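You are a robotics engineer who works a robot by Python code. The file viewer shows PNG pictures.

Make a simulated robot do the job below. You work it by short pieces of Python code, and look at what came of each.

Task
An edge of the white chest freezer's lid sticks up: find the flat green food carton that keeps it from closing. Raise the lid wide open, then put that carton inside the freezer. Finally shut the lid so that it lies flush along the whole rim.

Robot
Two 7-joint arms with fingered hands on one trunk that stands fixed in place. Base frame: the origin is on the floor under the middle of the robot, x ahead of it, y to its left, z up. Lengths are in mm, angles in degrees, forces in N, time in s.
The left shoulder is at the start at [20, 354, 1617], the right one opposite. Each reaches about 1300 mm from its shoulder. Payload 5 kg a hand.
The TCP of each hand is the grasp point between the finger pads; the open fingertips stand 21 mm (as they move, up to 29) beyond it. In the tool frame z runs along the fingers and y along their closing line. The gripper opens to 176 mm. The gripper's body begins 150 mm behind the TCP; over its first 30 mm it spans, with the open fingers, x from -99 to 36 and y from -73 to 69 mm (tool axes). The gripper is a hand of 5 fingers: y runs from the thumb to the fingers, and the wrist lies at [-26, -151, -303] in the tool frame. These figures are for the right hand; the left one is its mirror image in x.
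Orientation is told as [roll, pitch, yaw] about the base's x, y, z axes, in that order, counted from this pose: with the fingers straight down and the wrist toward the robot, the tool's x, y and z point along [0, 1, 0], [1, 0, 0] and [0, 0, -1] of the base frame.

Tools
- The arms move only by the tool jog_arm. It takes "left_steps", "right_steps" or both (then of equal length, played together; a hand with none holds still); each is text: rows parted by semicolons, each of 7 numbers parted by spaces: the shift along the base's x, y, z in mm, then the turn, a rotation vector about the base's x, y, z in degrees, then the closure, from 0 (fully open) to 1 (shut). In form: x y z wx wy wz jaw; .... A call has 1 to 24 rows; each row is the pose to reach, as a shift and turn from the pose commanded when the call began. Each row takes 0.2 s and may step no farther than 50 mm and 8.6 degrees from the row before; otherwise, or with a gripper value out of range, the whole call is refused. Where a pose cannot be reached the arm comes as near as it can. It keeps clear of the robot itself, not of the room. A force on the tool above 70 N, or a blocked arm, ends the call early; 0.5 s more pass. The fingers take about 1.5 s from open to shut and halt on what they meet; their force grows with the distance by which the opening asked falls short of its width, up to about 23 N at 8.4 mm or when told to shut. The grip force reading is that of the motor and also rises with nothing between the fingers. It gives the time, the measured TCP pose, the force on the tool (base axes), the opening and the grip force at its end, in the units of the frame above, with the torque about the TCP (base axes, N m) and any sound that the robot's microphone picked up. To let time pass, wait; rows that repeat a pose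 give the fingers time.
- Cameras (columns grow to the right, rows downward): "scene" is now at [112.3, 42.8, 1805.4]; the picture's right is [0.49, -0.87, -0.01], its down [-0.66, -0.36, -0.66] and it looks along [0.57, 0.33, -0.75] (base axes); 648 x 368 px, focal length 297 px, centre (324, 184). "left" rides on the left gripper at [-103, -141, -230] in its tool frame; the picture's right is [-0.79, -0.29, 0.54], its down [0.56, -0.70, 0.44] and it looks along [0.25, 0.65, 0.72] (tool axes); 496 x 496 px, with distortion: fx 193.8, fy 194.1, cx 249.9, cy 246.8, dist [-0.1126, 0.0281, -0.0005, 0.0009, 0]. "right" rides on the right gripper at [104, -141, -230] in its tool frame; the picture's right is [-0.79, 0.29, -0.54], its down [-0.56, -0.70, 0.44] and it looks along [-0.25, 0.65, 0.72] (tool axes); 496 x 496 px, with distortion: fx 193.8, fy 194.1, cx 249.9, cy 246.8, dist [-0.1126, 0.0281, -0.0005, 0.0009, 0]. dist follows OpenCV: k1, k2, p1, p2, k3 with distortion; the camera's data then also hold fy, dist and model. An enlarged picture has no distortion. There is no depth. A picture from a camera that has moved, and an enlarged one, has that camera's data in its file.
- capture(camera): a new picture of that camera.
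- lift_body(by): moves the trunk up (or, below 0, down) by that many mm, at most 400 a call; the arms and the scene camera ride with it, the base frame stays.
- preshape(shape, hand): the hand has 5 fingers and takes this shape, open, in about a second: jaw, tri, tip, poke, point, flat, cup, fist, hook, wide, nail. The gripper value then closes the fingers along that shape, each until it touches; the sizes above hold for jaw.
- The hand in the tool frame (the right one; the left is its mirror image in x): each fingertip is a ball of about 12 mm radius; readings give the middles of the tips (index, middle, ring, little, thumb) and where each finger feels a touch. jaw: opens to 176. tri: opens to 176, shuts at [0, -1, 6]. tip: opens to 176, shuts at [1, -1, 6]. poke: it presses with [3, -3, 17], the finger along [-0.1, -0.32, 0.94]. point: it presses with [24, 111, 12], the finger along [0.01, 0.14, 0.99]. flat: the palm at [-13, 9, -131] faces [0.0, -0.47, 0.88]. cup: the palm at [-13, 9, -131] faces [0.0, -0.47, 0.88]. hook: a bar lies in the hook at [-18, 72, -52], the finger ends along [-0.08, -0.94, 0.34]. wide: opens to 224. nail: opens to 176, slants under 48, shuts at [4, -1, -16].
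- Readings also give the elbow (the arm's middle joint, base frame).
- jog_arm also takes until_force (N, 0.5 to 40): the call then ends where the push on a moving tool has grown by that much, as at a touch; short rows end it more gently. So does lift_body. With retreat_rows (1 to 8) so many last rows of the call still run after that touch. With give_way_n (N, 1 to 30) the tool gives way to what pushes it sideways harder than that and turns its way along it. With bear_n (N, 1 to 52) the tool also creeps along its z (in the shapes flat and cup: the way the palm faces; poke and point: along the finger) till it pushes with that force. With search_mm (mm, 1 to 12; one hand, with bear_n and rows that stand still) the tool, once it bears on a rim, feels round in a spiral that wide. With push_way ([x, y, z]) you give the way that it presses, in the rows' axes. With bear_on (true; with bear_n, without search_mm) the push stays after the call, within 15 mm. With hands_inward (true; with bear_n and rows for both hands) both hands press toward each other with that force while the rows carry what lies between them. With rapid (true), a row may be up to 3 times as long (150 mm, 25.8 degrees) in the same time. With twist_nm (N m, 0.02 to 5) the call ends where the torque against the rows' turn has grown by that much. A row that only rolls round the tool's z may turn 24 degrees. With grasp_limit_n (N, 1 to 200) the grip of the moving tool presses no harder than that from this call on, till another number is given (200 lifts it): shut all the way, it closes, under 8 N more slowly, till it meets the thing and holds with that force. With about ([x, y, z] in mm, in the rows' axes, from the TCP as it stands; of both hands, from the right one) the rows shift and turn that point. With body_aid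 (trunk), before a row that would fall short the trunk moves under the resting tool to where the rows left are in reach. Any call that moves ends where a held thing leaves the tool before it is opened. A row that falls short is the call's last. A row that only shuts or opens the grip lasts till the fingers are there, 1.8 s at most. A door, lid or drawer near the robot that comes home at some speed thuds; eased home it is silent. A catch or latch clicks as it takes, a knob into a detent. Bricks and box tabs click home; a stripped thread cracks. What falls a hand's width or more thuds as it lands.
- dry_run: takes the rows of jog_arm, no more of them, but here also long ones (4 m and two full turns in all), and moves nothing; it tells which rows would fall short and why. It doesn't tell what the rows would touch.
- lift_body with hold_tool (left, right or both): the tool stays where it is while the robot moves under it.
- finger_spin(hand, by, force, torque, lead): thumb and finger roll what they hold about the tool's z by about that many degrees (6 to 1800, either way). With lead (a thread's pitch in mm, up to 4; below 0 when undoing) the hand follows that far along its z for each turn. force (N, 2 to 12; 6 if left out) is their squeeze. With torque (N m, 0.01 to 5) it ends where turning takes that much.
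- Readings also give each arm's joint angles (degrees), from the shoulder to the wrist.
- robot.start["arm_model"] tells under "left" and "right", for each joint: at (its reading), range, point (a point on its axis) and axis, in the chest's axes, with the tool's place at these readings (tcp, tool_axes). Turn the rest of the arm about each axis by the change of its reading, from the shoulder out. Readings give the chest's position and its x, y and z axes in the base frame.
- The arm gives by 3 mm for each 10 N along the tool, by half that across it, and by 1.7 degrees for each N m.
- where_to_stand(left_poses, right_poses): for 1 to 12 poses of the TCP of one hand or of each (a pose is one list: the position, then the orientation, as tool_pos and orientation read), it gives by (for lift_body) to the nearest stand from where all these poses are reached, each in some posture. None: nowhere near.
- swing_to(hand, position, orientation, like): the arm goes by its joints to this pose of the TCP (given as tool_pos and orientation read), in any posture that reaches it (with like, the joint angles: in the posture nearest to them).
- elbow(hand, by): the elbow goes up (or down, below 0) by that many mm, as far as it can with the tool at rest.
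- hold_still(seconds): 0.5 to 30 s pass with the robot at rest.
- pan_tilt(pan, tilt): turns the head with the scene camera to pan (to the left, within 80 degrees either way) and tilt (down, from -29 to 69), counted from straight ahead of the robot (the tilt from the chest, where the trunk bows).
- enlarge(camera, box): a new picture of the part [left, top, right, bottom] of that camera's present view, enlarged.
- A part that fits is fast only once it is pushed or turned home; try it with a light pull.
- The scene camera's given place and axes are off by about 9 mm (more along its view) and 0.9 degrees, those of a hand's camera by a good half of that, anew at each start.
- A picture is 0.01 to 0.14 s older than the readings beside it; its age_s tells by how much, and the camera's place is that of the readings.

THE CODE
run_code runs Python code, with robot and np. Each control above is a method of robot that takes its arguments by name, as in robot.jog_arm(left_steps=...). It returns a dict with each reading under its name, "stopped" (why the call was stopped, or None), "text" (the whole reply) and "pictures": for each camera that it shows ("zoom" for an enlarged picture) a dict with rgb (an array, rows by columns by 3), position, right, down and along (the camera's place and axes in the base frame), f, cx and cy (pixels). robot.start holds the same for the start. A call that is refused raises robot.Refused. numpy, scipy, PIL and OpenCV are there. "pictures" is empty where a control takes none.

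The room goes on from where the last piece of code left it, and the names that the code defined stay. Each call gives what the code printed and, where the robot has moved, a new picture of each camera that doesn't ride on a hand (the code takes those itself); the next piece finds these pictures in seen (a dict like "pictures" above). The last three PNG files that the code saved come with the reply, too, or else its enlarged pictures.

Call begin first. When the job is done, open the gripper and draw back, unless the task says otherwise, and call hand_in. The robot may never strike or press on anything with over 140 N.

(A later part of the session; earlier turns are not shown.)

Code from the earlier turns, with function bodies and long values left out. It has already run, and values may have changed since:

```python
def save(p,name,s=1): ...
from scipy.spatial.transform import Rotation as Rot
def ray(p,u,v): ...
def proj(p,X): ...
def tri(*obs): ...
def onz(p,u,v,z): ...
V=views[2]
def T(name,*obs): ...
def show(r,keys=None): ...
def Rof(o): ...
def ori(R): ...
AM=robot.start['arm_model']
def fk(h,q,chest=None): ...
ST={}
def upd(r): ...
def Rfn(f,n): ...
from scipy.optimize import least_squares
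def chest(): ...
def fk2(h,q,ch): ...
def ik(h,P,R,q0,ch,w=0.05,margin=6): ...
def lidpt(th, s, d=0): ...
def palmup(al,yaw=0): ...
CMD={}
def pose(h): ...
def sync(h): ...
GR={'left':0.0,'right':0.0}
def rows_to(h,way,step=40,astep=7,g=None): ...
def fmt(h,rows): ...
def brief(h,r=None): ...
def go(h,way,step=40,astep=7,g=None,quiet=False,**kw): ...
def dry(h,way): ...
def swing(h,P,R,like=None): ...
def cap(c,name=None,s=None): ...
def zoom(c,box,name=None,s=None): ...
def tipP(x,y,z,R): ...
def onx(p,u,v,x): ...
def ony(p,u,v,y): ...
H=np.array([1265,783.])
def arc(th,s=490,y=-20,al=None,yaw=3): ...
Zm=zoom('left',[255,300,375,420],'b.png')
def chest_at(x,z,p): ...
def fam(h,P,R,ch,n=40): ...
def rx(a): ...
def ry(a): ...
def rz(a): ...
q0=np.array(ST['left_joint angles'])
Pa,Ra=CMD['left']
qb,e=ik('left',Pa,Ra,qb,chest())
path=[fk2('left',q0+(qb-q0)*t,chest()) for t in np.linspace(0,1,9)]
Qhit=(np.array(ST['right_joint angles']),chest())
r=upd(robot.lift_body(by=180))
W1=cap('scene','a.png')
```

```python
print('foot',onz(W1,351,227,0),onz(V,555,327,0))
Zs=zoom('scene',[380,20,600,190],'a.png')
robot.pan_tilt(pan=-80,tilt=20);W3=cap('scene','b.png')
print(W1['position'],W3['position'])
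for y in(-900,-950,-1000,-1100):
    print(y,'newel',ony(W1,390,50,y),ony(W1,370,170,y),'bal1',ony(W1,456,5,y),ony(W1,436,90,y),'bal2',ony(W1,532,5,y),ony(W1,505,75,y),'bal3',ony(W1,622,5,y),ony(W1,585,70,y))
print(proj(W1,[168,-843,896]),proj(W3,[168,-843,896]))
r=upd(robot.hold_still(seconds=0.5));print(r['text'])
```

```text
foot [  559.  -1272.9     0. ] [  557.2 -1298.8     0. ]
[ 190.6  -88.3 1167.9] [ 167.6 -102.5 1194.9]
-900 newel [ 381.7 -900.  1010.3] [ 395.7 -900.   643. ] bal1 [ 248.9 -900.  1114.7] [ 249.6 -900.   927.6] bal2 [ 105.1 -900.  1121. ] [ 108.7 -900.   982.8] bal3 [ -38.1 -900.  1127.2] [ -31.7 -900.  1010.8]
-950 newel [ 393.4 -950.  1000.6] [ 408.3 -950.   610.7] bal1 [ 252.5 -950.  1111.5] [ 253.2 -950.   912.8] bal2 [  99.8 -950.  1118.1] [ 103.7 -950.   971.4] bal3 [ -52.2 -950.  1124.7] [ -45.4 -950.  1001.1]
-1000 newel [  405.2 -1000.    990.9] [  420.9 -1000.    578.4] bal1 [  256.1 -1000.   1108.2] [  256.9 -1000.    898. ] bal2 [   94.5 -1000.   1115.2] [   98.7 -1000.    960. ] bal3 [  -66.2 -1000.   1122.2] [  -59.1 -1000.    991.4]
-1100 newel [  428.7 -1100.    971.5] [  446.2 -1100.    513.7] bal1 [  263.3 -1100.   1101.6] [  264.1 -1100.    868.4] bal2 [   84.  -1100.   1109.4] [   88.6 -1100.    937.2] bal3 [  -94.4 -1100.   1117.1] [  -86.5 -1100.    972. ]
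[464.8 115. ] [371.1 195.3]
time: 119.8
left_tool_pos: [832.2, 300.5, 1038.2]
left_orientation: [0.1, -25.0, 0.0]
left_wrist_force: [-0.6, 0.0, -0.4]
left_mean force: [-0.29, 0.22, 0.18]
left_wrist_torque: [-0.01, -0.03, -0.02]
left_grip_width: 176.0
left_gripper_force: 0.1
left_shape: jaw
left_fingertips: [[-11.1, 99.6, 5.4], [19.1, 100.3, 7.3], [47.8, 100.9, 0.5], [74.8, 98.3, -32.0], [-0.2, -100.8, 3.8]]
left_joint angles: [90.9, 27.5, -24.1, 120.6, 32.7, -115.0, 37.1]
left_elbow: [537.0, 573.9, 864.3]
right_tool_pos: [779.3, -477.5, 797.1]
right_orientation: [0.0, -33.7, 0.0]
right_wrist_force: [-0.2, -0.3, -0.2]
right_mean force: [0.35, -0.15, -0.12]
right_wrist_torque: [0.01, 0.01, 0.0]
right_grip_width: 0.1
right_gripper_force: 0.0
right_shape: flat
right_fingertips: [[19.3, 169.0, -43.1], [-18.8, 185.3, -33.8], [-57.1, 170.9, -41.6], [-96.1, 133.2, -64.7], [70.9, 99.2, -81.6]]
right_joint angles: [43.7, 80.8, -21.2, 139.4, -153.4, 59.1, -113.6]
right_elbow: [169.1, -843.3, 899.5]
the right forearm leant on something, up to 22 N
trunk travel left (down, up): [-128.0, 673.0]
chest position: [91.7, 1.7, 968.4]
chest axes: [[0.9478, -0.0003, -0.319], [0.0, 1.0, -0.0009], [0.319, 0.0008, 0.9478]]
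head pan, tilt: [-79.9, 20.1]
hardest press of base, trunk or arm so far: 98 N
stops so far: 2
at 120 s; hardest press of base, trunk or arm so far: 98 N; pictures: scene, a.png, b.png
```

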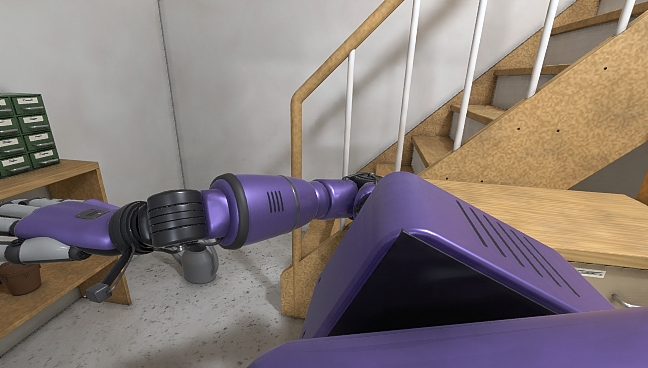

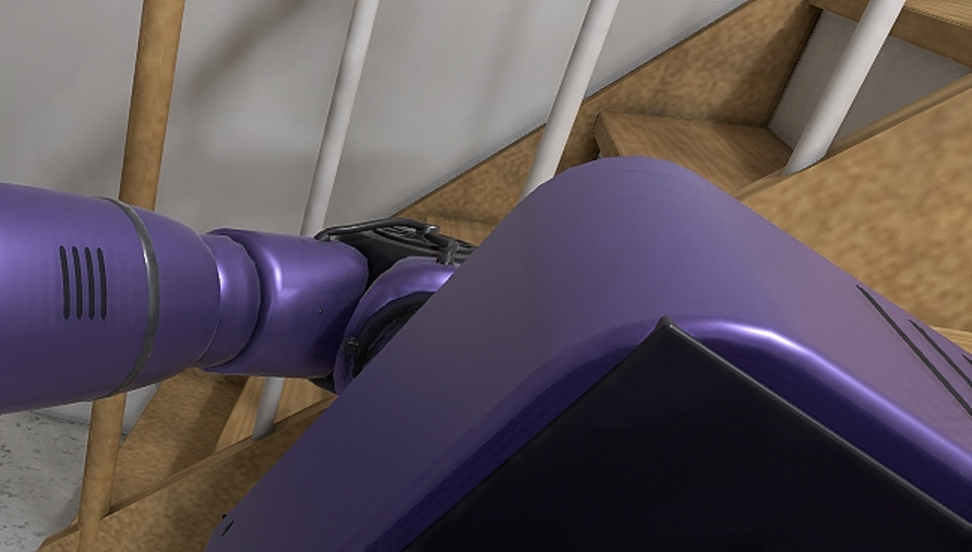

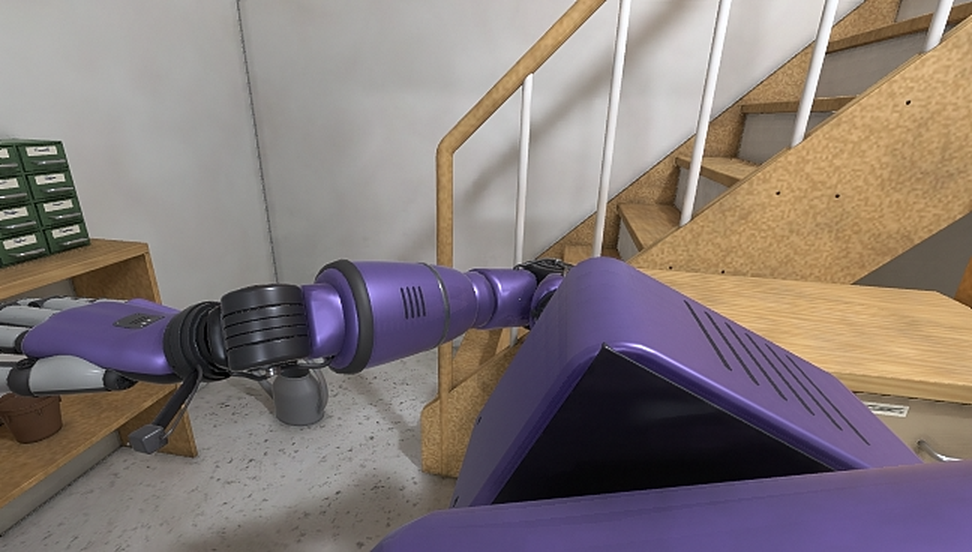

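```python
r=upd(robot.elbow(hand='right',by=80));brief('right',r)
if not r['stopped']:
    r=upd(robot.hold_still(seconds=0.5));brief('right',r)
sync('right')
```

```text
right t 123.3 pos [779.2, -477.6, 796.4] ori [0.4, -33.9, -0.1] F [0.0, 0.9, 0.7] T [-0.03, 0.0, 0.01] w 0.1 gf 0.0 q [89.5, 86.2, -71.3, 139.2, -156.8, 55.4, -104.7] elb [163.8, -850.6, 959.2]
   the right forearm leant on something, up to 22 N 
   hardest press of base, trunk or arm so far 98 N
   stops so far 2
right t 123.8 pos [779.2, -477.6, 796.3] ori [0.3, -33.7, -0.1] F [0.7, -0.4, 0.2] T [0.01, -0.06, 0.01] w 0.1 gf 0.1 q [89.4, 86.2, -71.3, 139.2, -156.7, 55.5, -104.7] elb [163.8, -850.6, 959.2]
   left_mean force [-0.04, -0.31, 0.44]
   right_mean force [-0.29, -0.19, 0.18]
   hardest press of base, trunk or arm so far 98 N
   stops so far 2
at 124 s; hardest press of base, trunk or arm so far: 98 N; pictures: scene
```

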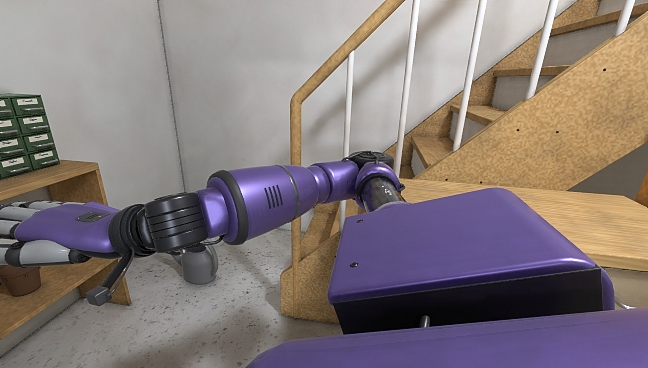

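```python
W4=seen['scene']
for u,v in((402,179),(620,194),(578,262),(648,270)): print(onz(W4,u,v,830))
r=upd(robot.lift_body(by=200));print(r['stopped'],r['chest position']);brief('left');brief('right',r)
sync('left');sync('right')
robot.pan_tilt(pan=-80,tilt=35);W5=cap('scene','a.png')
```

```text
[   54.8 -1208.    830. ]
[ -672.1 -1208.7   830. ]
[-281.5 -731.2  830. ]
[-408.9 -728.   830. ]
None [45.7, -0.3, 1171.1]
left t 126.7 pos [832.8, 300.7, 1238.5] ori [0.2, -25.1, -0.1] F [0.6, 1.5, -0.1] T [-0.01, -0.01, -0.01] w 176.0 gf 0.1 q [77.2, 23.5, -21.9, 115.5, 26.8, -111.7, 31.0] elb [501.3, 538.6, 1047.9]
right t 126.7 pos [778.8, -476.6, 994.4] ori [0.3, -33.6, 0.0] F [-0.1, 0.6, 1.2] T [-0.03, 0.01, -0.01] w 0.1 gf 0.2 q [56.8, 79.4, -47.4, 133.7, -154.9, 56.6, -111.8] elb [151.3, -840.8, 1114.2]
   hardest press of base, trunk or arm so far 98 N
   stops so far 2
at 128 s; hardest press of base, trunk or arm so far: 98 N; pictures: scene, a.png
```

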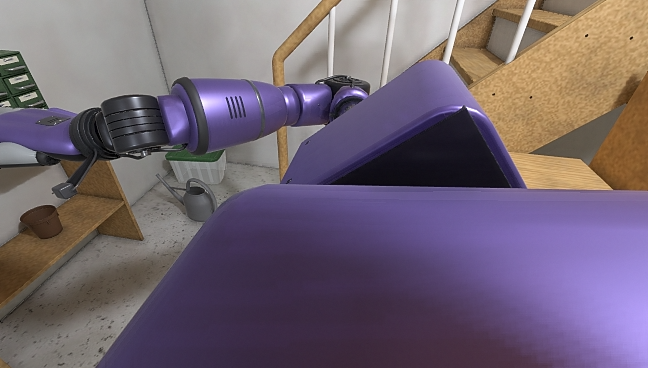

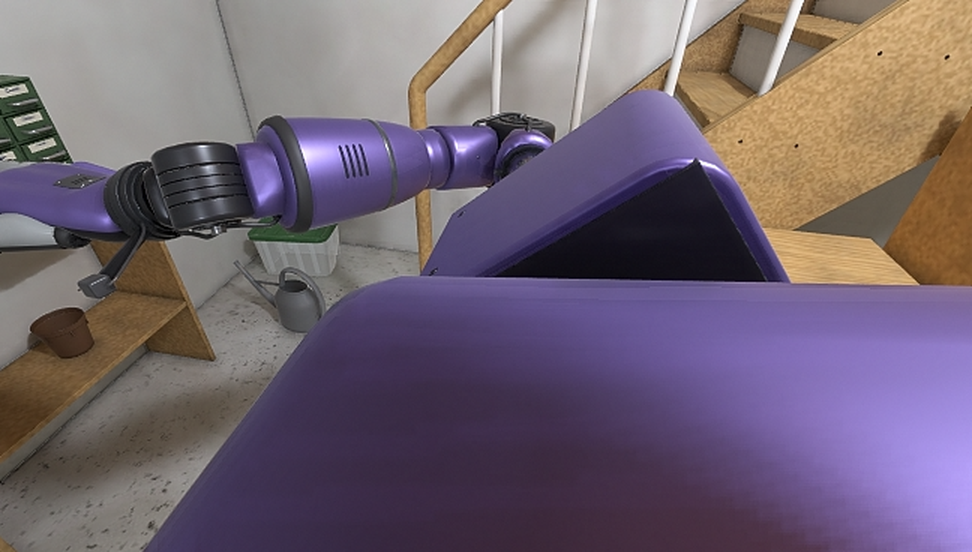

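```python
print('bench bound',onz(W1,425,150,830),onz(W1,405,190,830),onz(W4,340,225,830),onz(W4,330,280,830))
print('shelf feet',onz(V,488,208,0),onz(V,381,207,0))
r=go('right',[([1040,-470,1130],Rof([0,-45,0]))],step=35)
robot.pan_tilt(pan=20,tilt=30)
r=upd(robot.preshape(shape='tip',hand='left'));print(r['left_fingertips'],r['left_grip_width'])
sync('left')
```

```text
bench bound [ 232.5 -752.8  830. ] [ 240.  -572.2  830. ] [ 240.6 -794.4  830. ] [ 231.7 -570.1  830. ]
shelf feet [ 1368.1 -1205.      0. ] [1376.6 -419.4    0. ]
right t 130.5 pos [1038.8, -470.6, 1129.0] ori [0.0, -45.1, 0.0] F [0.3, -0.8, -0.1] T [0.04, -0.03, 0.03] w 0.1 gf 0.0 q [72.9, 53.3, -48.1, 100.3, -156.7, 49.7, -130.4] elb [350.2, -737.3, 1064.3]
   right joints allow a turn about the tool's z of [10.0, -30.0]
   hardest press of base, trunk or arm so far 98 N
   stops so far 2
[[0.3, 99.0, 4.6], [15.8, -7.5, -75.1], [43.8, -13.0, -87.8], [63.0, -16.6, -99.8], [-0.2, -100.8, 3.8]] 167.6
at 134 s; hardest press of base, trunk or arm so far: 98 N; pictures: scene
```

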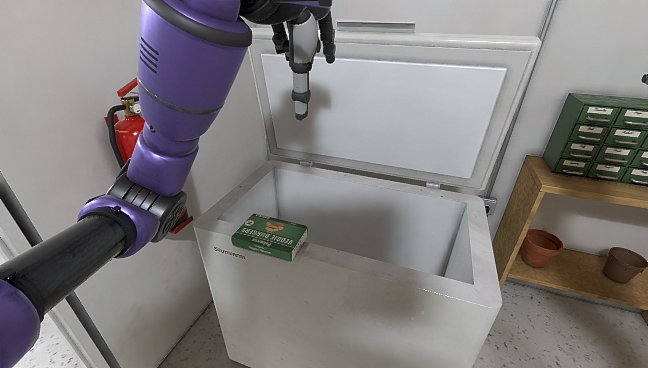

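```python
r=go('right',[([1100,-430,1340],Rof([0,-55,0]))],step=35)
way=[([800,420,1060],Rof([0,-10,0])),([763,488,930],Rof([0,0,0]))]
dry('left',way)
r=go('left',way,step=30)
robot.pan_tilt(pan=25,tilt=32)
L5=cap('left','a.png')
```

```text
right t 137.7 pos [1099.4, -429.6, 1341.4] ori [-0.5, -54.5, 0.2] F [-1.6, -1.4, 1.0] T [0.01, -0.04, 0.03] w 0.1 gf 0.0 q [87.4, 42.1, -47.2, 87.9, -156.6, 50.1, -137.7] elb [434.8, -671.1, 1139.8]
   right joints allow a turn about the tool's z of [140.0, -20.0]
   hardest press of base, trunk or arm so far 98 N
   stops so far 2
every row is in reach
left fingertips at the last pose, as now bent (base frame): [[862.0, 487.0, 924.0], [756.0, 504.0, 1012.0], [751.0, 531.0, 1026.0], [750.0, 551.0, 1037.0], [661.0, 488.0, 925.0]]
left t 141.7 pos [763.3, 487.2, 928.3] ori [-0.1, 0.0, -0.2] F [0.4, -0.1, 0.6] T [0.07, -0.02, 0.01] w 168.0 gf 0.0 q [49.3, 49.0, -17.1, 115.6, 49.3, -99.1, 30.4] elb [301.4, 723.4, 952.3]
   left joints allow a turn about the tool's z of [190.0, -140.0]
   hardest press of base, trunk or arm so far 98 N
   stops so far 2
at 144 s; hardest press of base, trunk or arm so far: 98 N; pictures: scene, a.png
```

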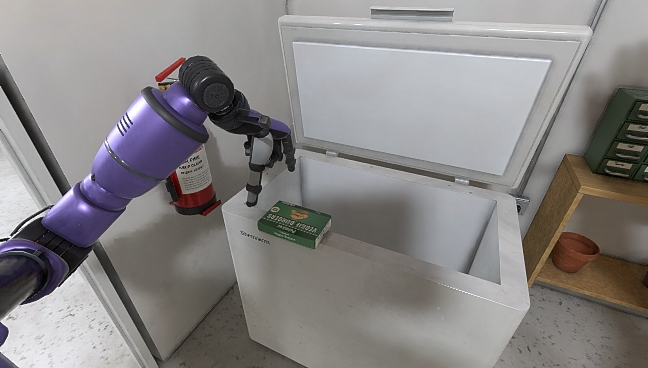

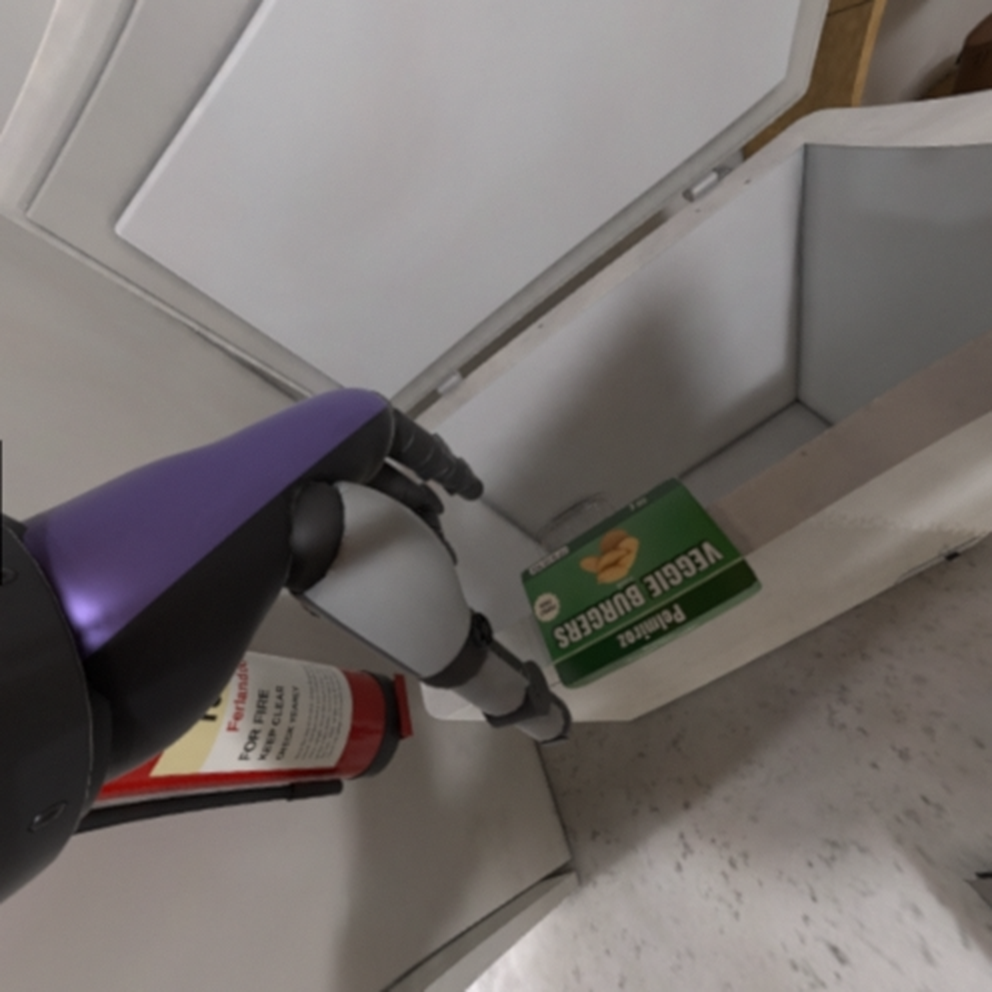

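```python
Zn=zoom('left',[250,225,395,370],'a.png')
Zo=zoom('scene',[235,180,355,260],'b.png')
def grip(h,g,n=1,**kw):
    GR[h]=g;r=upd(robot.jog_arm(**{h+'_steps':'; '.join([f'0 0 0 0 0 0 {g}']*n)},**kw));return r
for g in (0.33,0.12):
    r=grip('left',g);print(g,r['left_grip_width'],r['left_fingertips'])
```

```text
0.33 116.9 [[0.5, 70.9, 6.7], [16.4, -7.0, -83.5], [43.2, -12.5, -97.1], [63.0, -13.7, -107.4], [-1.5, -72.8, 4.6]]
0.12 154.9 [[-0.3, 89.8, 7.0], [16.4, -7.0, -83.5], [43.2, -12.5, -97.1], [63.0, -13.7, -107.4], [-0.1, -91.4, 5.0]]
at 150 s; hardest press of base, trunk or arm so far: 98 N; pictures: scene, a.png, b.png
```

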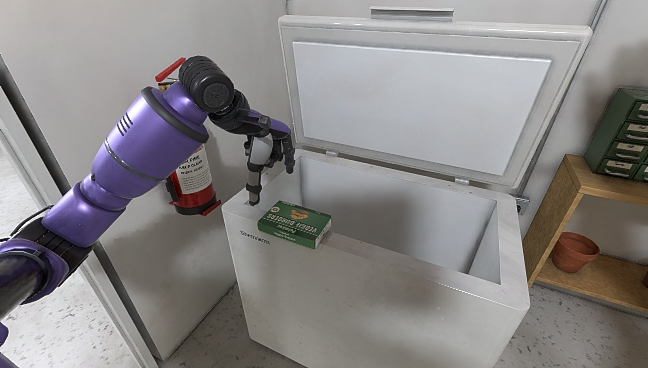

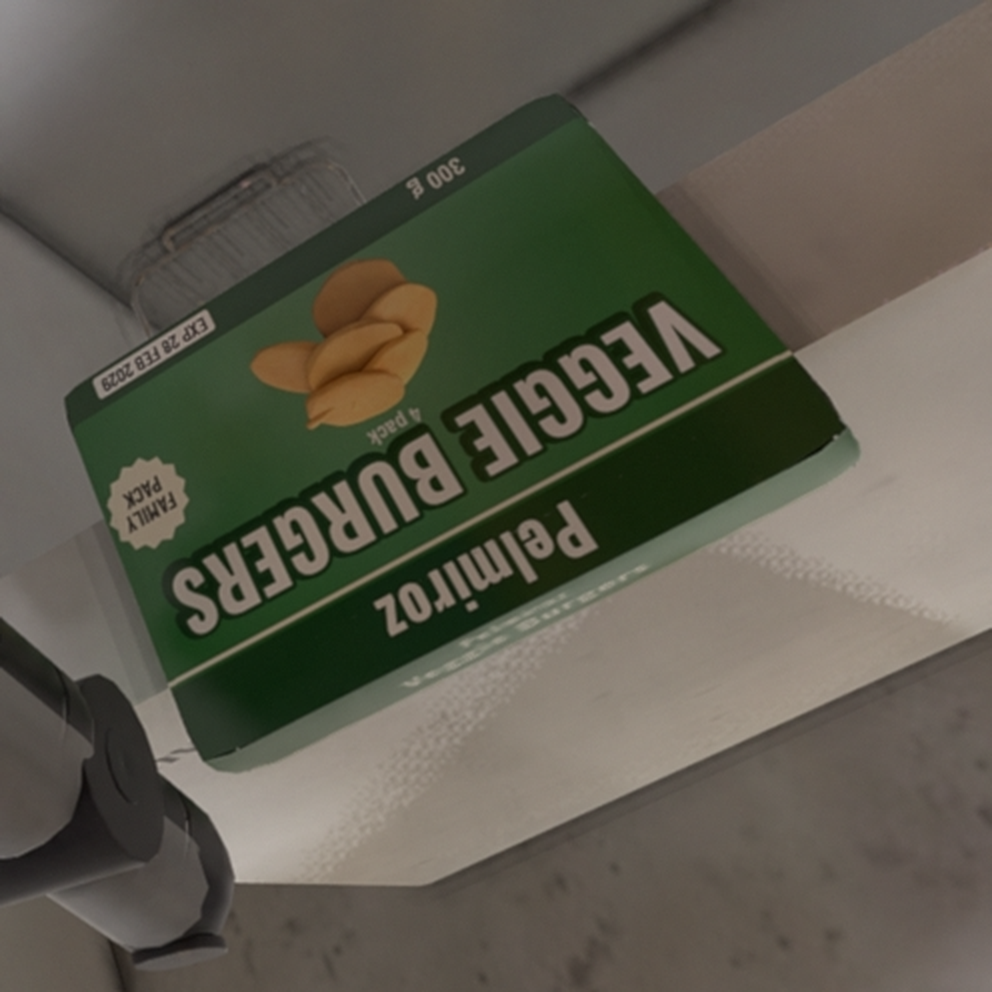

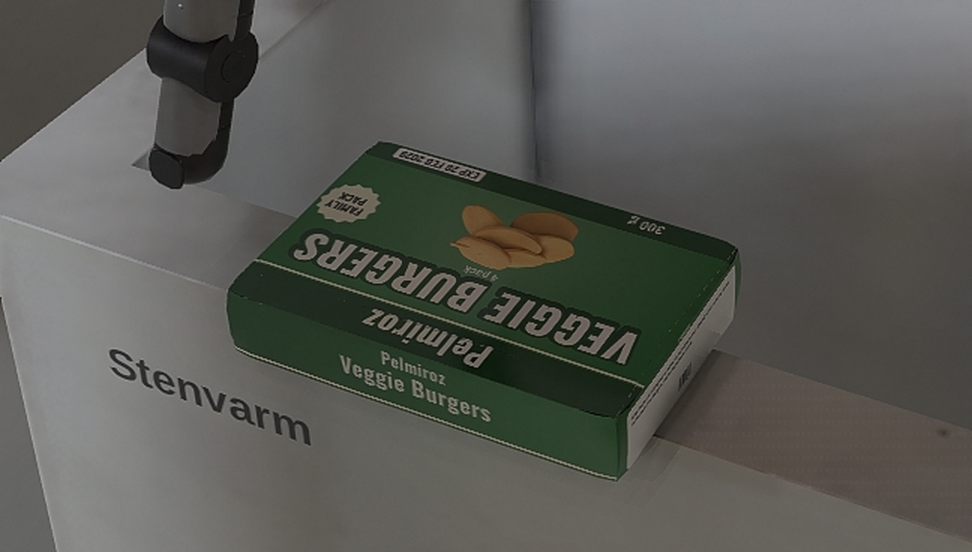

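```python
T('line left',(Zn,171/2,686/2),(Zm,205/2,728/2))
T('line right',(Zn,791/2,354/2),(Zm,772/2,490/2))
T('line left+scene',(Zn,171/2,686/2),(Zm,205/2,728/2),(Zo,257/1.5,260/1.5))
T('line right+scene',(Zn,791/2,354/2),(Zm,772/2,490/2),(Zo,640/1.5,384/1.5))
T('exp corner',(Zn,208/2,311/2),(Zm,214/2,325/2),(Zo,487/1.5,173/1.5))
T('burger tip',(Zn,307/2,427/2),(Zm,325/2,479/2),(Zo,452/1.5,244/1.5))
for zt in (811,):
    for nm,(u,v) in dict(BL=(62,393),BR=(556,88),FR=(850,430),FL=(203,768)).items(): print(nm,onz(Zn,u/2,v/2,zt))
print('front top/bottom',onx(Zo,400/1.5,346/1.5,702),onx(Zo,400/1.5,408/1.5,702))
print('front top/bottom',onx(Zn,500/2,615/2,702),onx(Zn,500/2,641/2,702))
```

```text
line left [725.5 518.9 817. ] [0.7, 0.7]
line right [724.5 332.7 817. ] [0.8, 0.8]
line left+scene [725.9 520.1 811.5] [2.0, 1.5, 2.3]
line right+scene [725.1 331.3 810.5] [2.0, 2.5, 2.6]
exp corner [823.5 459.8 812.4] [1.9, 2.5, 3.2]
burger tip [771.8 448.4 811.6] [2.7, 2.5, 3.4]
BL [829.4 520.4 811. ]
BR [827.3 332.4 811. ]
FR [704.9 333.9 811. ]
FL [704.4 521.9 811. ]
front top/bottom [702.  429.1 812.2] [702.  432.5 775.9]
front top/bottom [702.  427.9 820.5] [702.  434.4 796.2]
at 150 s; hardest press of base, trunk or arm so far: 98 N; pictures: none, as the robot has not moved
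```

```python
r=go('left',[([765.5,490,850],Rof([0,0,0])),([765.5,490,801],Rof([0,0,0]))],step=12,until_force=6)
L6=cap('left');Zp=zoom('left',[200,190,400,390],'a.png')
Zq=zoom('scene',[235,180,355,260],'b.png')
P,R=pose('left');print([P+R@np.array(t) for t in ST['left_fingertips']])
```

```text
left t 156.0 pos [764.9, 489.1, 799.8] ori [-0.1, 0.0, -0.3] F [0.4, 1.1, 0.0] T [-0.02, -0.05, -0.04] w 155.2 gf 0.2 q [36.3, 49.4, -17.7, 115.1, 42.9, -86.9, 30.1] elb [248.4, 727.3, 900.5]
   left joints allow a turn about the tool's z of [200.0, -50.0]
   hardest press of base, trunk or arm so far 98 N
   stops so far 2
[array([854.7, 488.3, 792.8]), array([758. , 505.7, 883.3]), array([752.6, 532.5, 896.8]), array([751.5, 552.4, 907.1]), array([673.5, 489.5, 794.8])]
at 156 s; hardest press of base, trunk or arm so far: 98 N; pictures: scene, a.png, b.png
```

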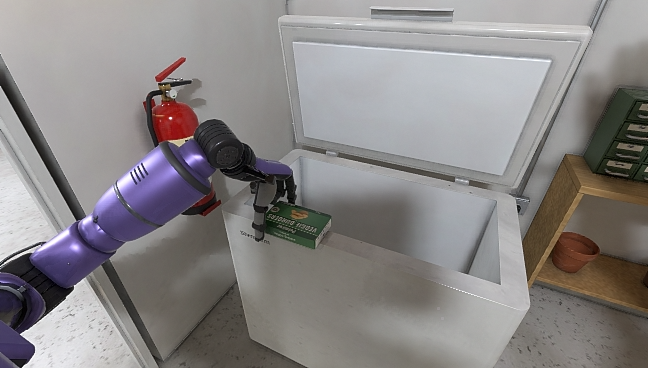

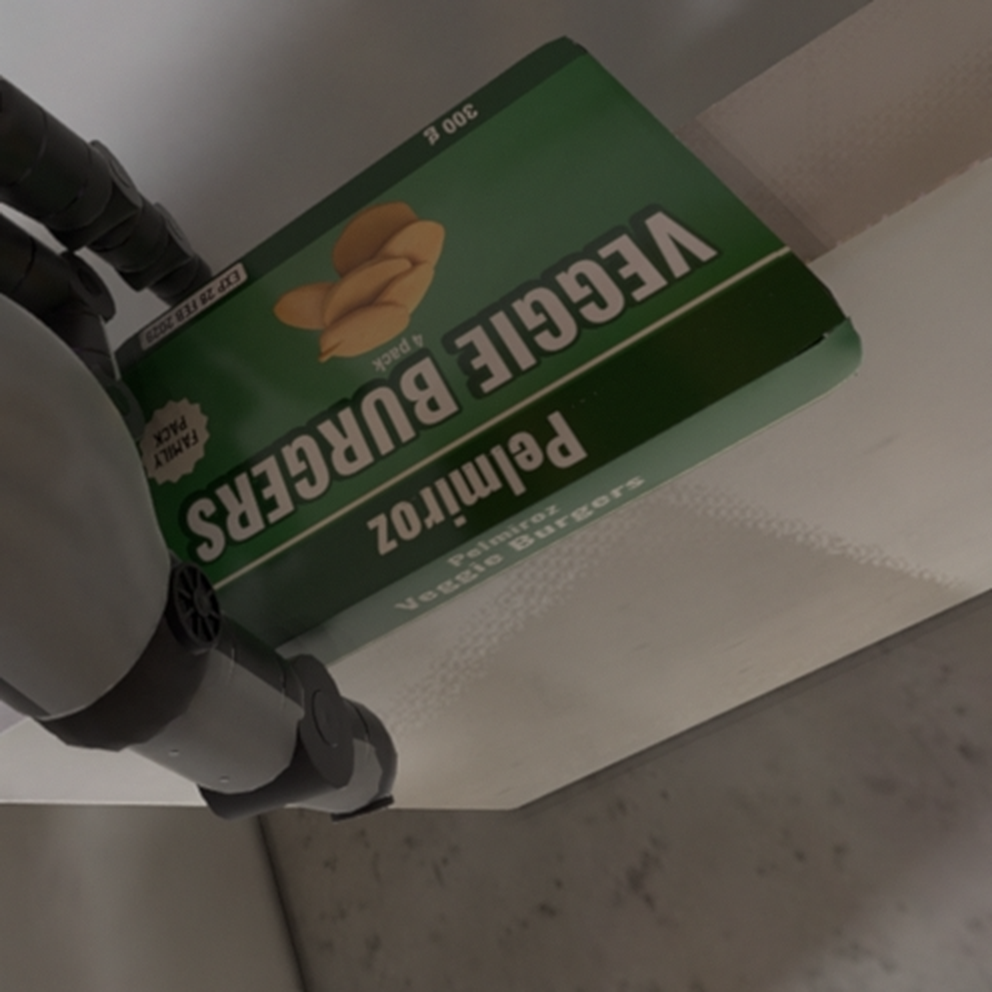

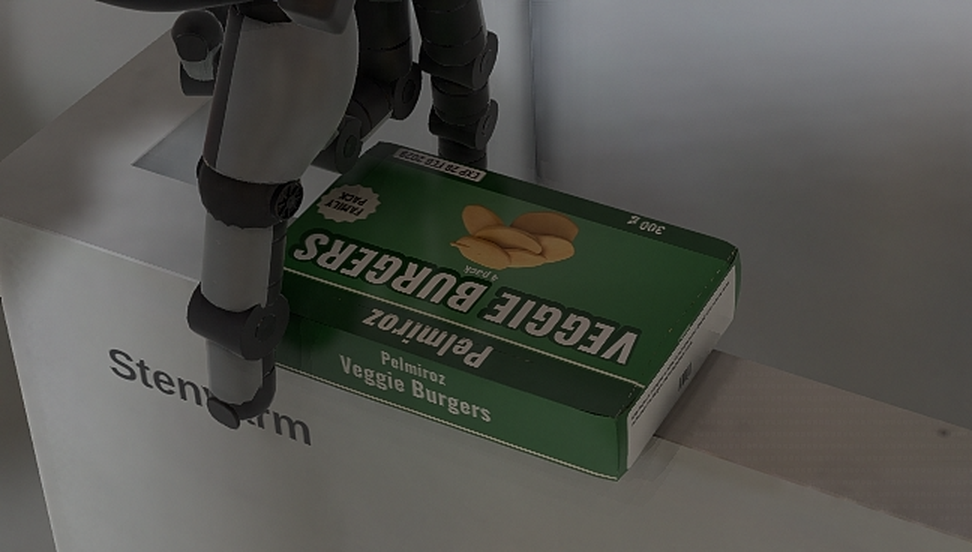

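```python
r=go('left',[([765.5,490,802.5],Rof([0,0,0]))],quiet=True)
r=grip('left',0.25)
r=grip('left',1.0,2,grasp_limit_n=18);brief('left',r)
P,R=pose('left');print([P+R@np.array(t) for t in ST['left_fingertips']])
Zp=zoom('left',[200,190,400,390],'a.png')
Zq=zoom('scene',[235,180,355,260],'b.png')
```

```text
left t 160.3 pos [765.7, 489.1, 800.7] ori [-0.1, 0.0, -0.3] F [-0.9, -0.2, 0.4] T [-0.01, 0.0, -0.02] w 119.6 gf 18.1 q [36.6, 49.4, -17.8, 115.0, 42.9, -87.1, 30.0] elb [245.9, 726.8, 904.3]
   left_mean force [-0.61, -0.14, 0.13]
   left_touch [[-0.4, 60.3, 7.4], None, None, None, [0.0, -63.1, 6.2]]
   right_mean force [0.03, -0.05, 0.07]
   left joints allow a turn about the tool's z of [200.0, -130.0]
   hardest press of base, trunk or arm so far 98 N
   stops so far 2
[array([835.5, 489.1, 793.6]), array([761.9, 504.8, 903.6]), array([757.6, 532.9, 914.1]), array([756.2, 553.8, 923.1]), array([692.4, 489.7, 794.1])]
at 160 s; hardest press of base, trunk or arm so far: 98 N; pictures: scene, a.png, b.png
```

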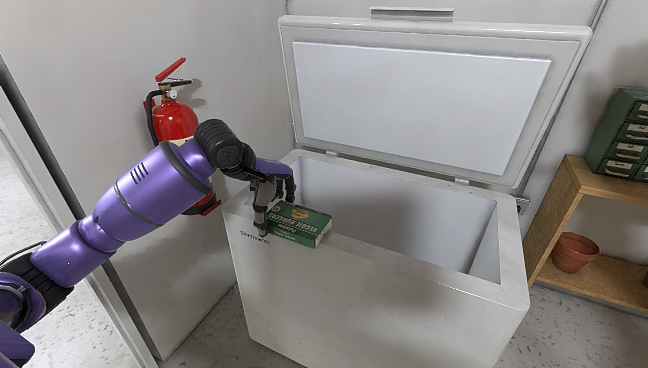

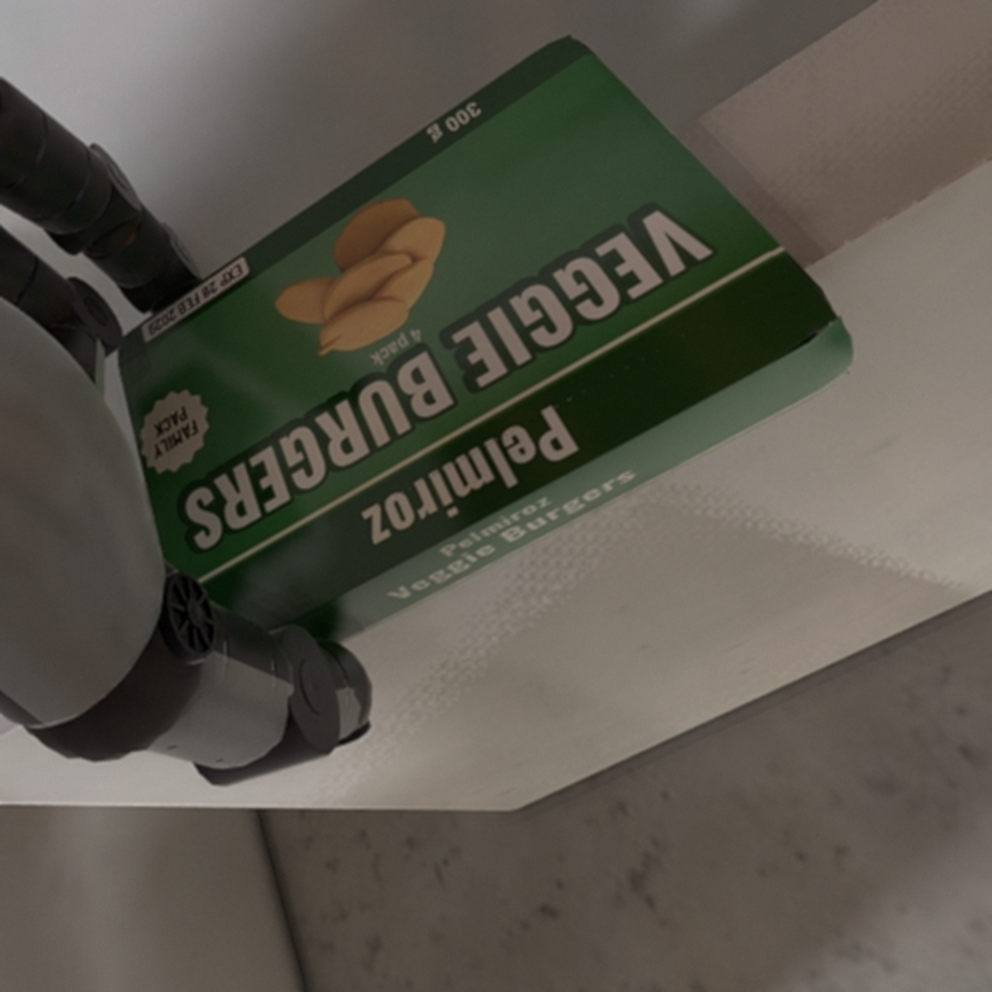

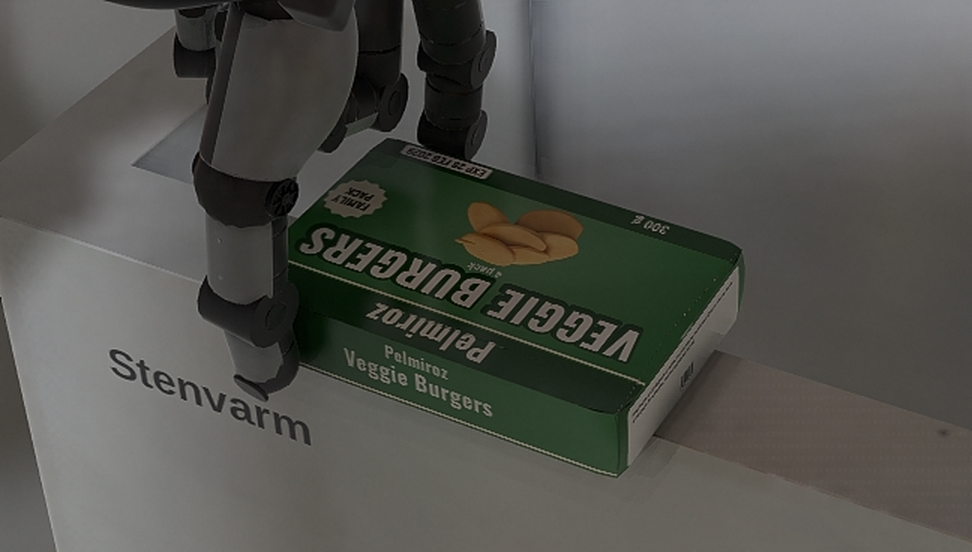

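```python
R0_=Rof([0,0,0])
def stand(a):
    t=np.radians(a);dy,dz=158,16.5
    return (np.array([765.5,332+dy*np.cos(t)-dz*np.sin(t),779+7+dy*np.sin(t)+dz*np.cos(t)]),R0_)
r=go('left',[stand(a) for a in range(3,31,3)],step=10)
Zp=zoom('left',[200,190,400,390],'a.png')
Zq=zoom('scene',[225,150,375,260],'b.png')
```

```text
left t 162.8 pos [766.9, 460.2, 879.3] ori [0.1, 0.0, -0.1] F [-0.3, 0.4, -3.0] T [0.08, 0.0, -0.05] w 119.7 gf 18.1 q [45.7, 47.0, -19.5, 116.7, 44.6, -96.3, 32.1] elb [293.3, 712.5, 921.6]
   left_touch [[-0.3, 61.3, 7.1], None, None, None, [-0.3, -63.9, 6.9]]
   left joints allow a turn about the tool's z of [200.0, -130.0]
   hardest press of base, trunk or arm so far 98 N
   stops so far 2
at 163 s; hardest press of base, trunk or arm so far: 98 N; pictures: scene, a.png, b.png
```

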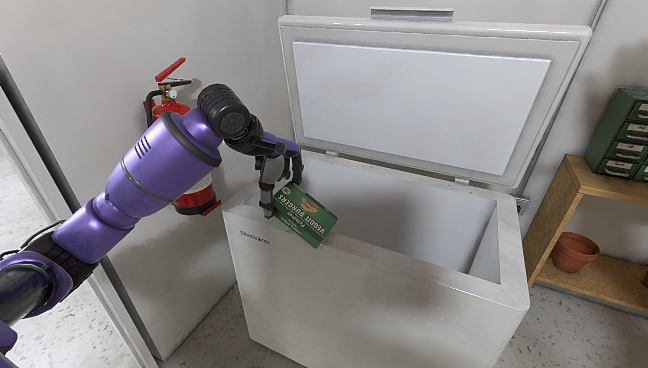

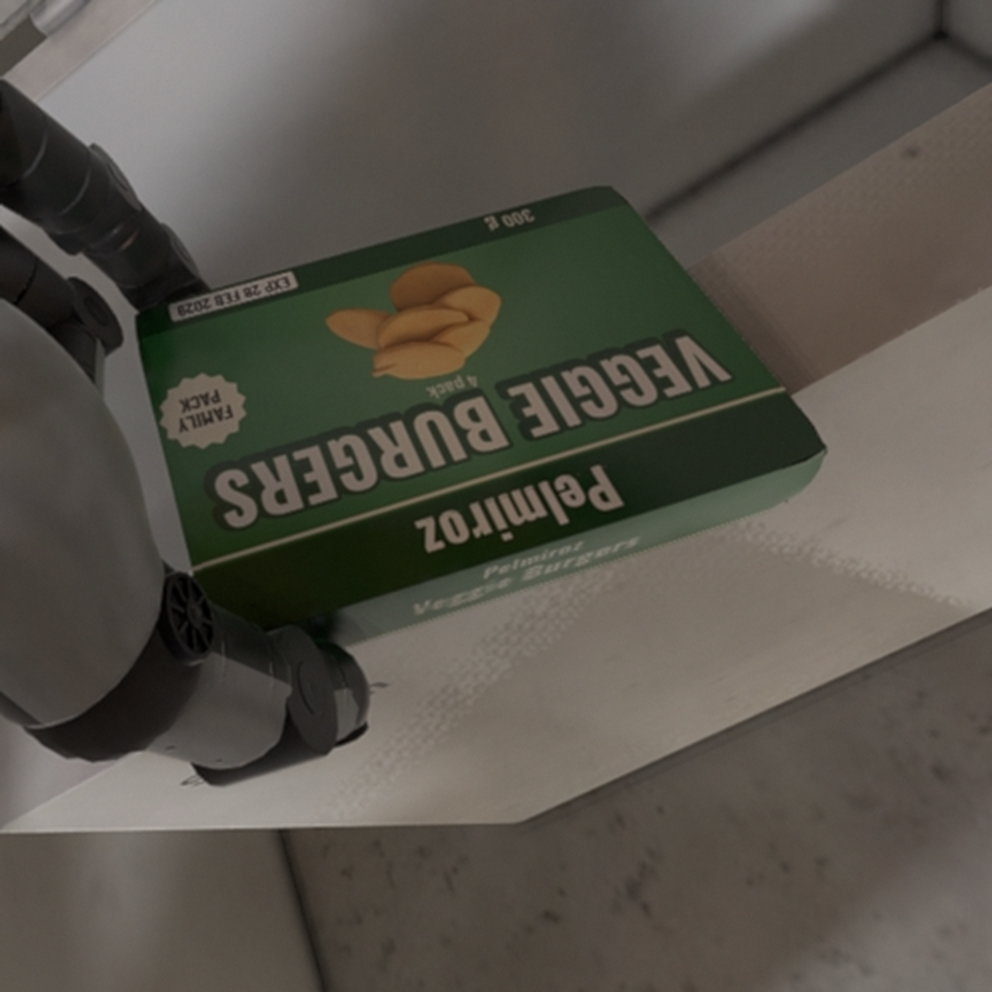

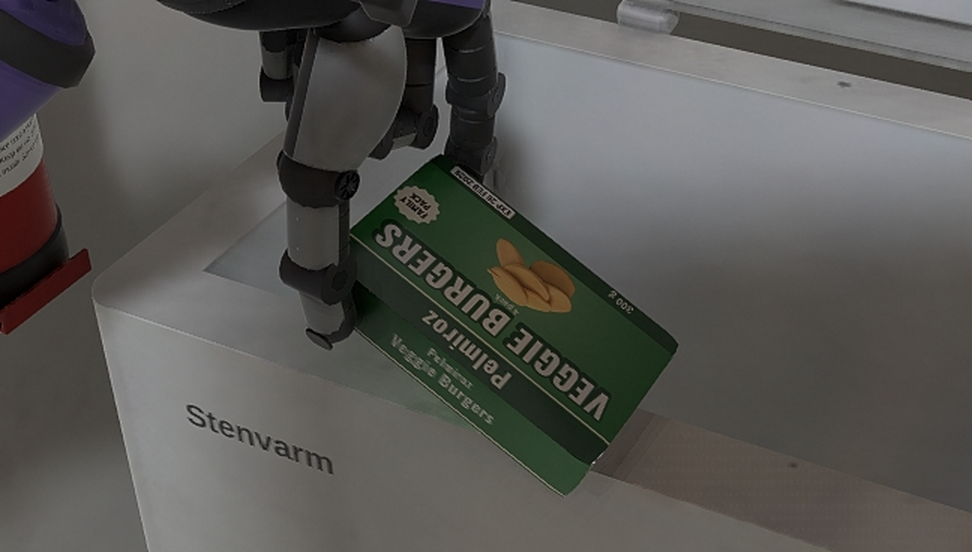

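```python
r=go('left',[stand(a) for a in range(33,85,3)],step=10)
Zp=zoom('left',[200,190,400,390],'a.png')
Zq=zoom('scene',[235,130,405,260],'b.png')
```

```text
left t 167.0 pos [766.4, 331.6, 943.3] ori [0.1, 0.1, -0.1] F [-0.3, 0.4, -3.8] T [0.03, 0.02, 0.0] w 119.7 gf 17.9 q [61.9, 40.4, -34.5, 118.4, 44.9, -105.0, 45.2] elb [387.6, 661.8, 974.0]
   left_touch [[0.1, 60.7, 7.7], None, None, None, [0.2, -63.2, 6.3]]
   left joints allow a turn about the tool's z of [210.0, -140.0]
   hardest press of base, trunk or arm so far 98 N
   stops so far 2
at 167 s; hardest press of base, trunk or arm so far: 98 N; pictures: scene, a.png, b.png
```

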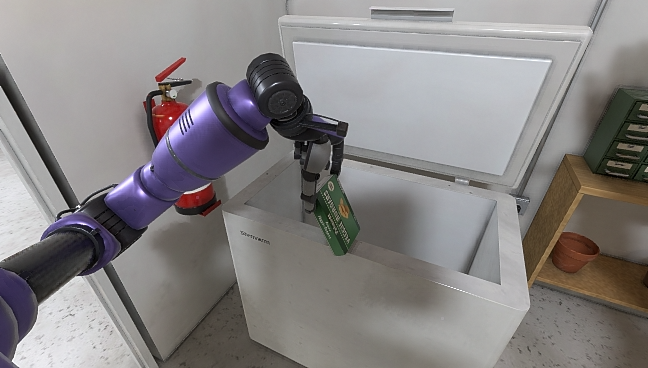

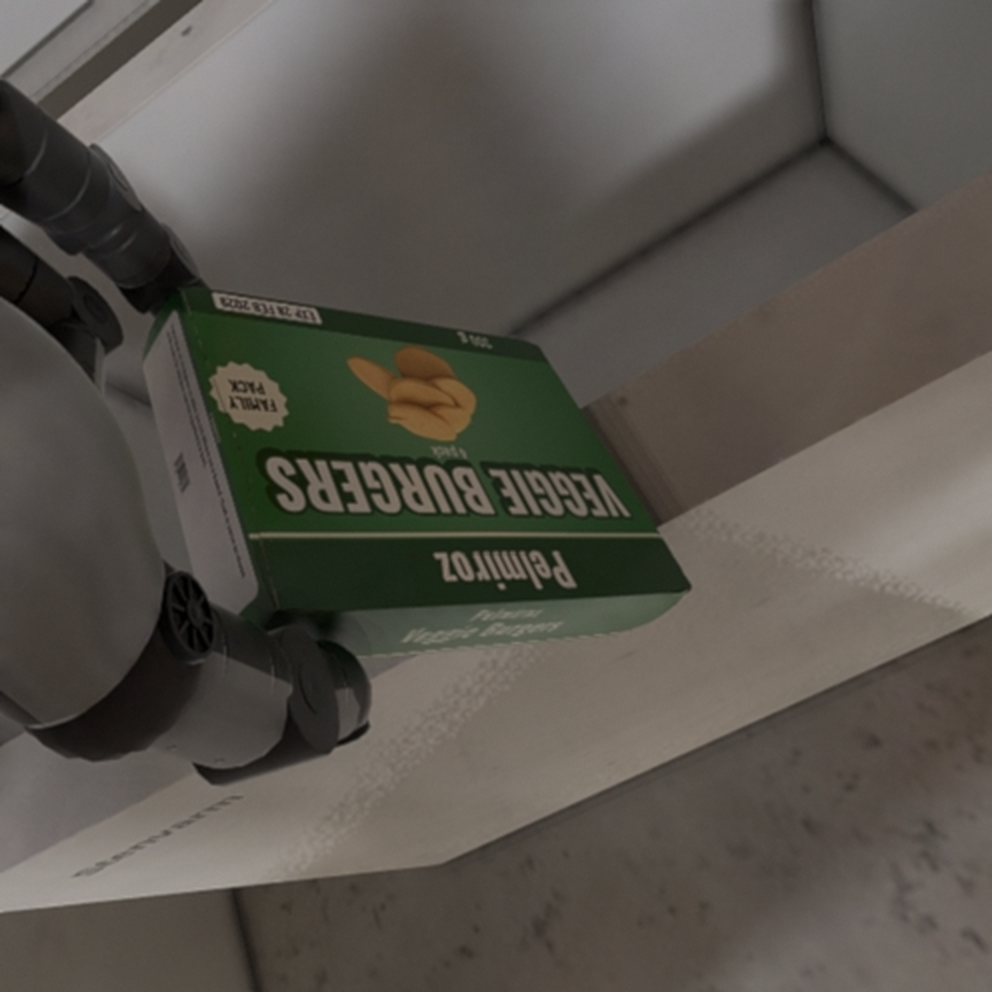

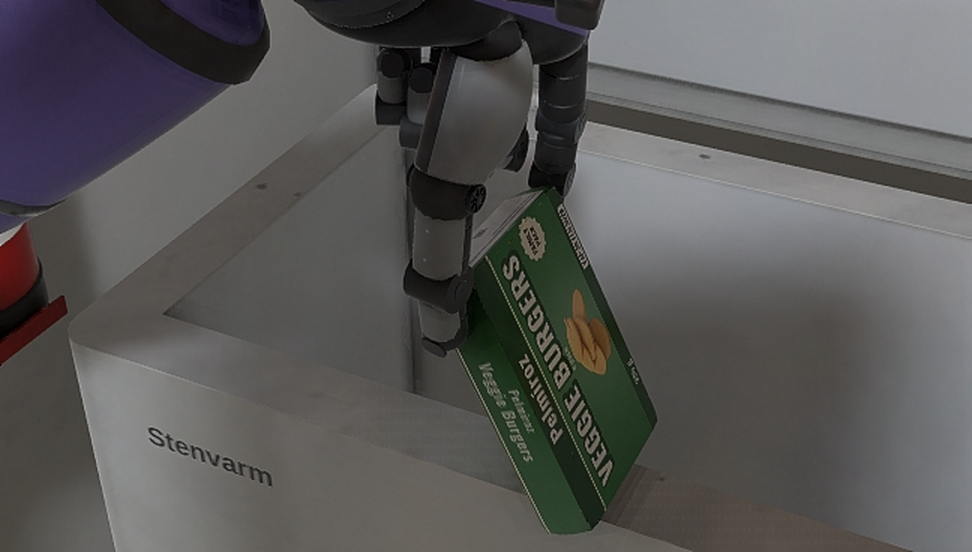

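```python
r=go('left',[([770,332,975],R0_),([940,290,975],Rof([0,5,0]))],step=15)
def boxd(p,lo,hi): return np.linalg.norm(np.maximum(0,np.maximum(lo-p,p-hi)))
WALLS=[(np.array(a,float),np.array(b,float)) for a,b in [((727,-205,0),(799,705,781)),((1192,-205,0),(1270,705,790)),((727,642,0),(1270,705,781)),((727,-205,0),(1270,-140,781))]]
def lidd(p,th=78):
    t=np.radians(th);v=np.array([p[0]-H[0],p[2]-H[1]]);s=v@[-np.cos(t),np.sin(t)];d=v@[np.sin(t),np.cos(t)]
    return boxd(np.array([s,d,p[1]]),np.array([0,-22,-205]),np.array([575,60,705]))
def spheres(h,q,ch):
    P,R,pts=fk2(h,q,ch);sg=-1 if h=='left' else 1
    S=[(pts[1]+(pts[3]-pts[1])*t,55,'upper') for t in(.4,.6,.8)]+[(pts[3],80,'elbow')]
    for t in np.linspace(0.1,1,14): S.append((pts[3]+(pts[5]-pts[3])*t,np.interp(t*462,[0,100,200,345,380,462],[70,58,64,74,64,68]),'fore'))
    S.append((pts[6],55,'wrist'))
    for c,rad,n in(((104*sg,-141,-230),35,'cam'),((-20*sg,-80,-215),55,'wr2'),((-25*sg,-25,-165),60,'palm'),((-30*sg,35,-125),60,'palm'),((0,-90,-70),25,'thumb'),((0,-90,0),18,'thumb'),((0,90,0),18,'index'),((0,90,-70),22,'index')):
        S.append((P+R@np.array(c),rad,n))
    return S
def clear(h,q,ch):
    best=(1e9,)
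    for c,rad,n in spheres(h,q,ch):
        d=min(min(boxd(c,*w) for w in WALLS),lidd(c))-rad
        if d<best[0]: best=(round(d),n,c)
    return best
print(clear('left',ST['left_joint angles'],chest()))
def swivel(h,P,R,ch,q0):
    out=[]
    for q3 in (-130,-100,-70,-40,-10):
        lo=np.array(AM[h]['range'])[:,0]+3;hi=np.array(AM[h]['range'])[:,1]-3
        qq=np.clip(np.array(q0,float),lo+1,hi-1);qq[2]=q3
        def f(q):
            p,r_,_=fk2(h,q,ch);return np.r_[p-P,Rot.from_matrix(r_@R.T).as_rotvec()*300,3*(q[2]-q3),0.01*(q-qq)]
        s=least_squares(f,qq,bounds=(lo,hi))
        out.append((q3,round(np.linalg.norm(s.fun[:6])),round(s.x[3]),round(s.x[5]),clear(h,s.x,ch)[:2]))
    return out
for ch_ in (chest(),chest_at(62,1090,11.5)):
  for P,pi in (([960,270,500],15),([930,270,470],22),([980,270,470],22),([980,270,500],15)):
    print(ch_[0],P,pi,swivel('left',np.array(P,float),Rof([0,pi,0]),ch_,[80,20,-70,40,60,-70,40]))
```

```text
left t 170.5 pos [942.4, 289.3, 975.4] ori [-0.4, 5.6, -0.2] F [-0.2, -0.5, -3.3] T [-0.06, -0.12, 0.02] w 116.6 gf 18.0 q [78.5, 26.8, -43.6, 83.4, 44.8, -98.0, 34.6] elb [495.0, 557.8, 1058.6]
   left_touch [[0.5, 60.5, 6.9], None, None, None, [-0.4, -64.3, 6.8]]
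   left joints allow a turn about the tool's z of [90.0, -100.0]
   hardest press of base, trunk or arm so far 98 N
   stops so far 2
(123, 'palm', array([ 988. ,  318.9, 1101.7]))
[  45.9   -0.2 1174.1] [960, 270, 500] 15 [(-130, 0, 52, -37, (31, 'fore')), (-100, 0, 52, -50, (25, 'fore')), (-70, 0, 52, -61, (16, 'fore')), (-40, 0, 52, -69, (0, 'fore')), (-10, 0, 52, -73, (-10, 'fore'))]
[  45.9   -0.2 1174.1] [930, 270, 470] 22 [(-130, 0, 44, -42, (21, 'fore')), (-100, 0, 44, -53, (12, 'fore')), (-70, 0, 44, -64, (-1, 'fore')), (-40, 0, 44, -72, (-13, 'fore')), (-10, 0, 44, -75, (-22, 'fore'))]
[  45.9   -0.2 1174.1] [980, 270, 470] 22 [(-130, 0, 10, -51, (19, 'fore')), (-100, 0, 10, -53, (18, 'fore')), (-70, 0, 10, -56, (17, 'fore')), (-40, 0, 10, -58, (17, 'fore')), (-10, 0, 9, -58, (17, 'fore'))]
[  45.9   -0.2 1174.1] [980, 270, 500] 15 [(-130, 0, 45, -37, (41, 'fore')), (-100, 0, 45, -49, (33, 'fore')), (-70, 0, 45, -59, (19, 'fore')), (-40, 0, 45, -67, (5, 'fore')), (-10, 0, 45, -70, (-3, 'fore'))]
[  62.    0. 1090.] [960, 270, 500] 15 [(-130, 0, 64, -40, (30, 'fore')), (-100, 0, 64, -56, (23, 'fore')), (-70, 0, 64, -68, (4, 'fore')), (-40, 0, 64, -79, (-21, 'fore')), (-10, 0, 64, -85, (-38, 'fore'))]
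[  62.    0. 1090.] [930, 270, 470] 22 [(-130, 0, 59, -44, (21, 'fore')), (-100, 0, 59, -59, (7, 'fore')), (-70, 0, 59, -72, (-14, 'fore')), (-40, 0, 59, -82, (-36, 'fore')), (-10, 0, 59, -88, (-51, 'fore'))]
[  62.    0. 1090.] [980, 270, 470] 22 [(-130, 0, 43, -47, (32, 'fore')), (-100, 0, 43, -58, (14, 'fore')), (-70, 0, 43, -68, (-5, 'fore')), (-40, 0, 43, -76, (-22, 'fore')), (-10, 0, 43, -80, (-31, 'fore'))]
[  62.    0. 1090.] [980, 270, 500] 15 [(-130, 0, 59, -40, (41, 'fore')), (-100, 0, 59, -55, (28, 'fore')), (-70, 0, 59, -67, (6, 'fore')), (-40, 0, 59, -77, (-17, 'fore')), (-10, 0, 59, -82, (-33, 'fore'))]
at 170 s; hardest press of base, trunk or arm so far: 98 N; pictures: scene
```

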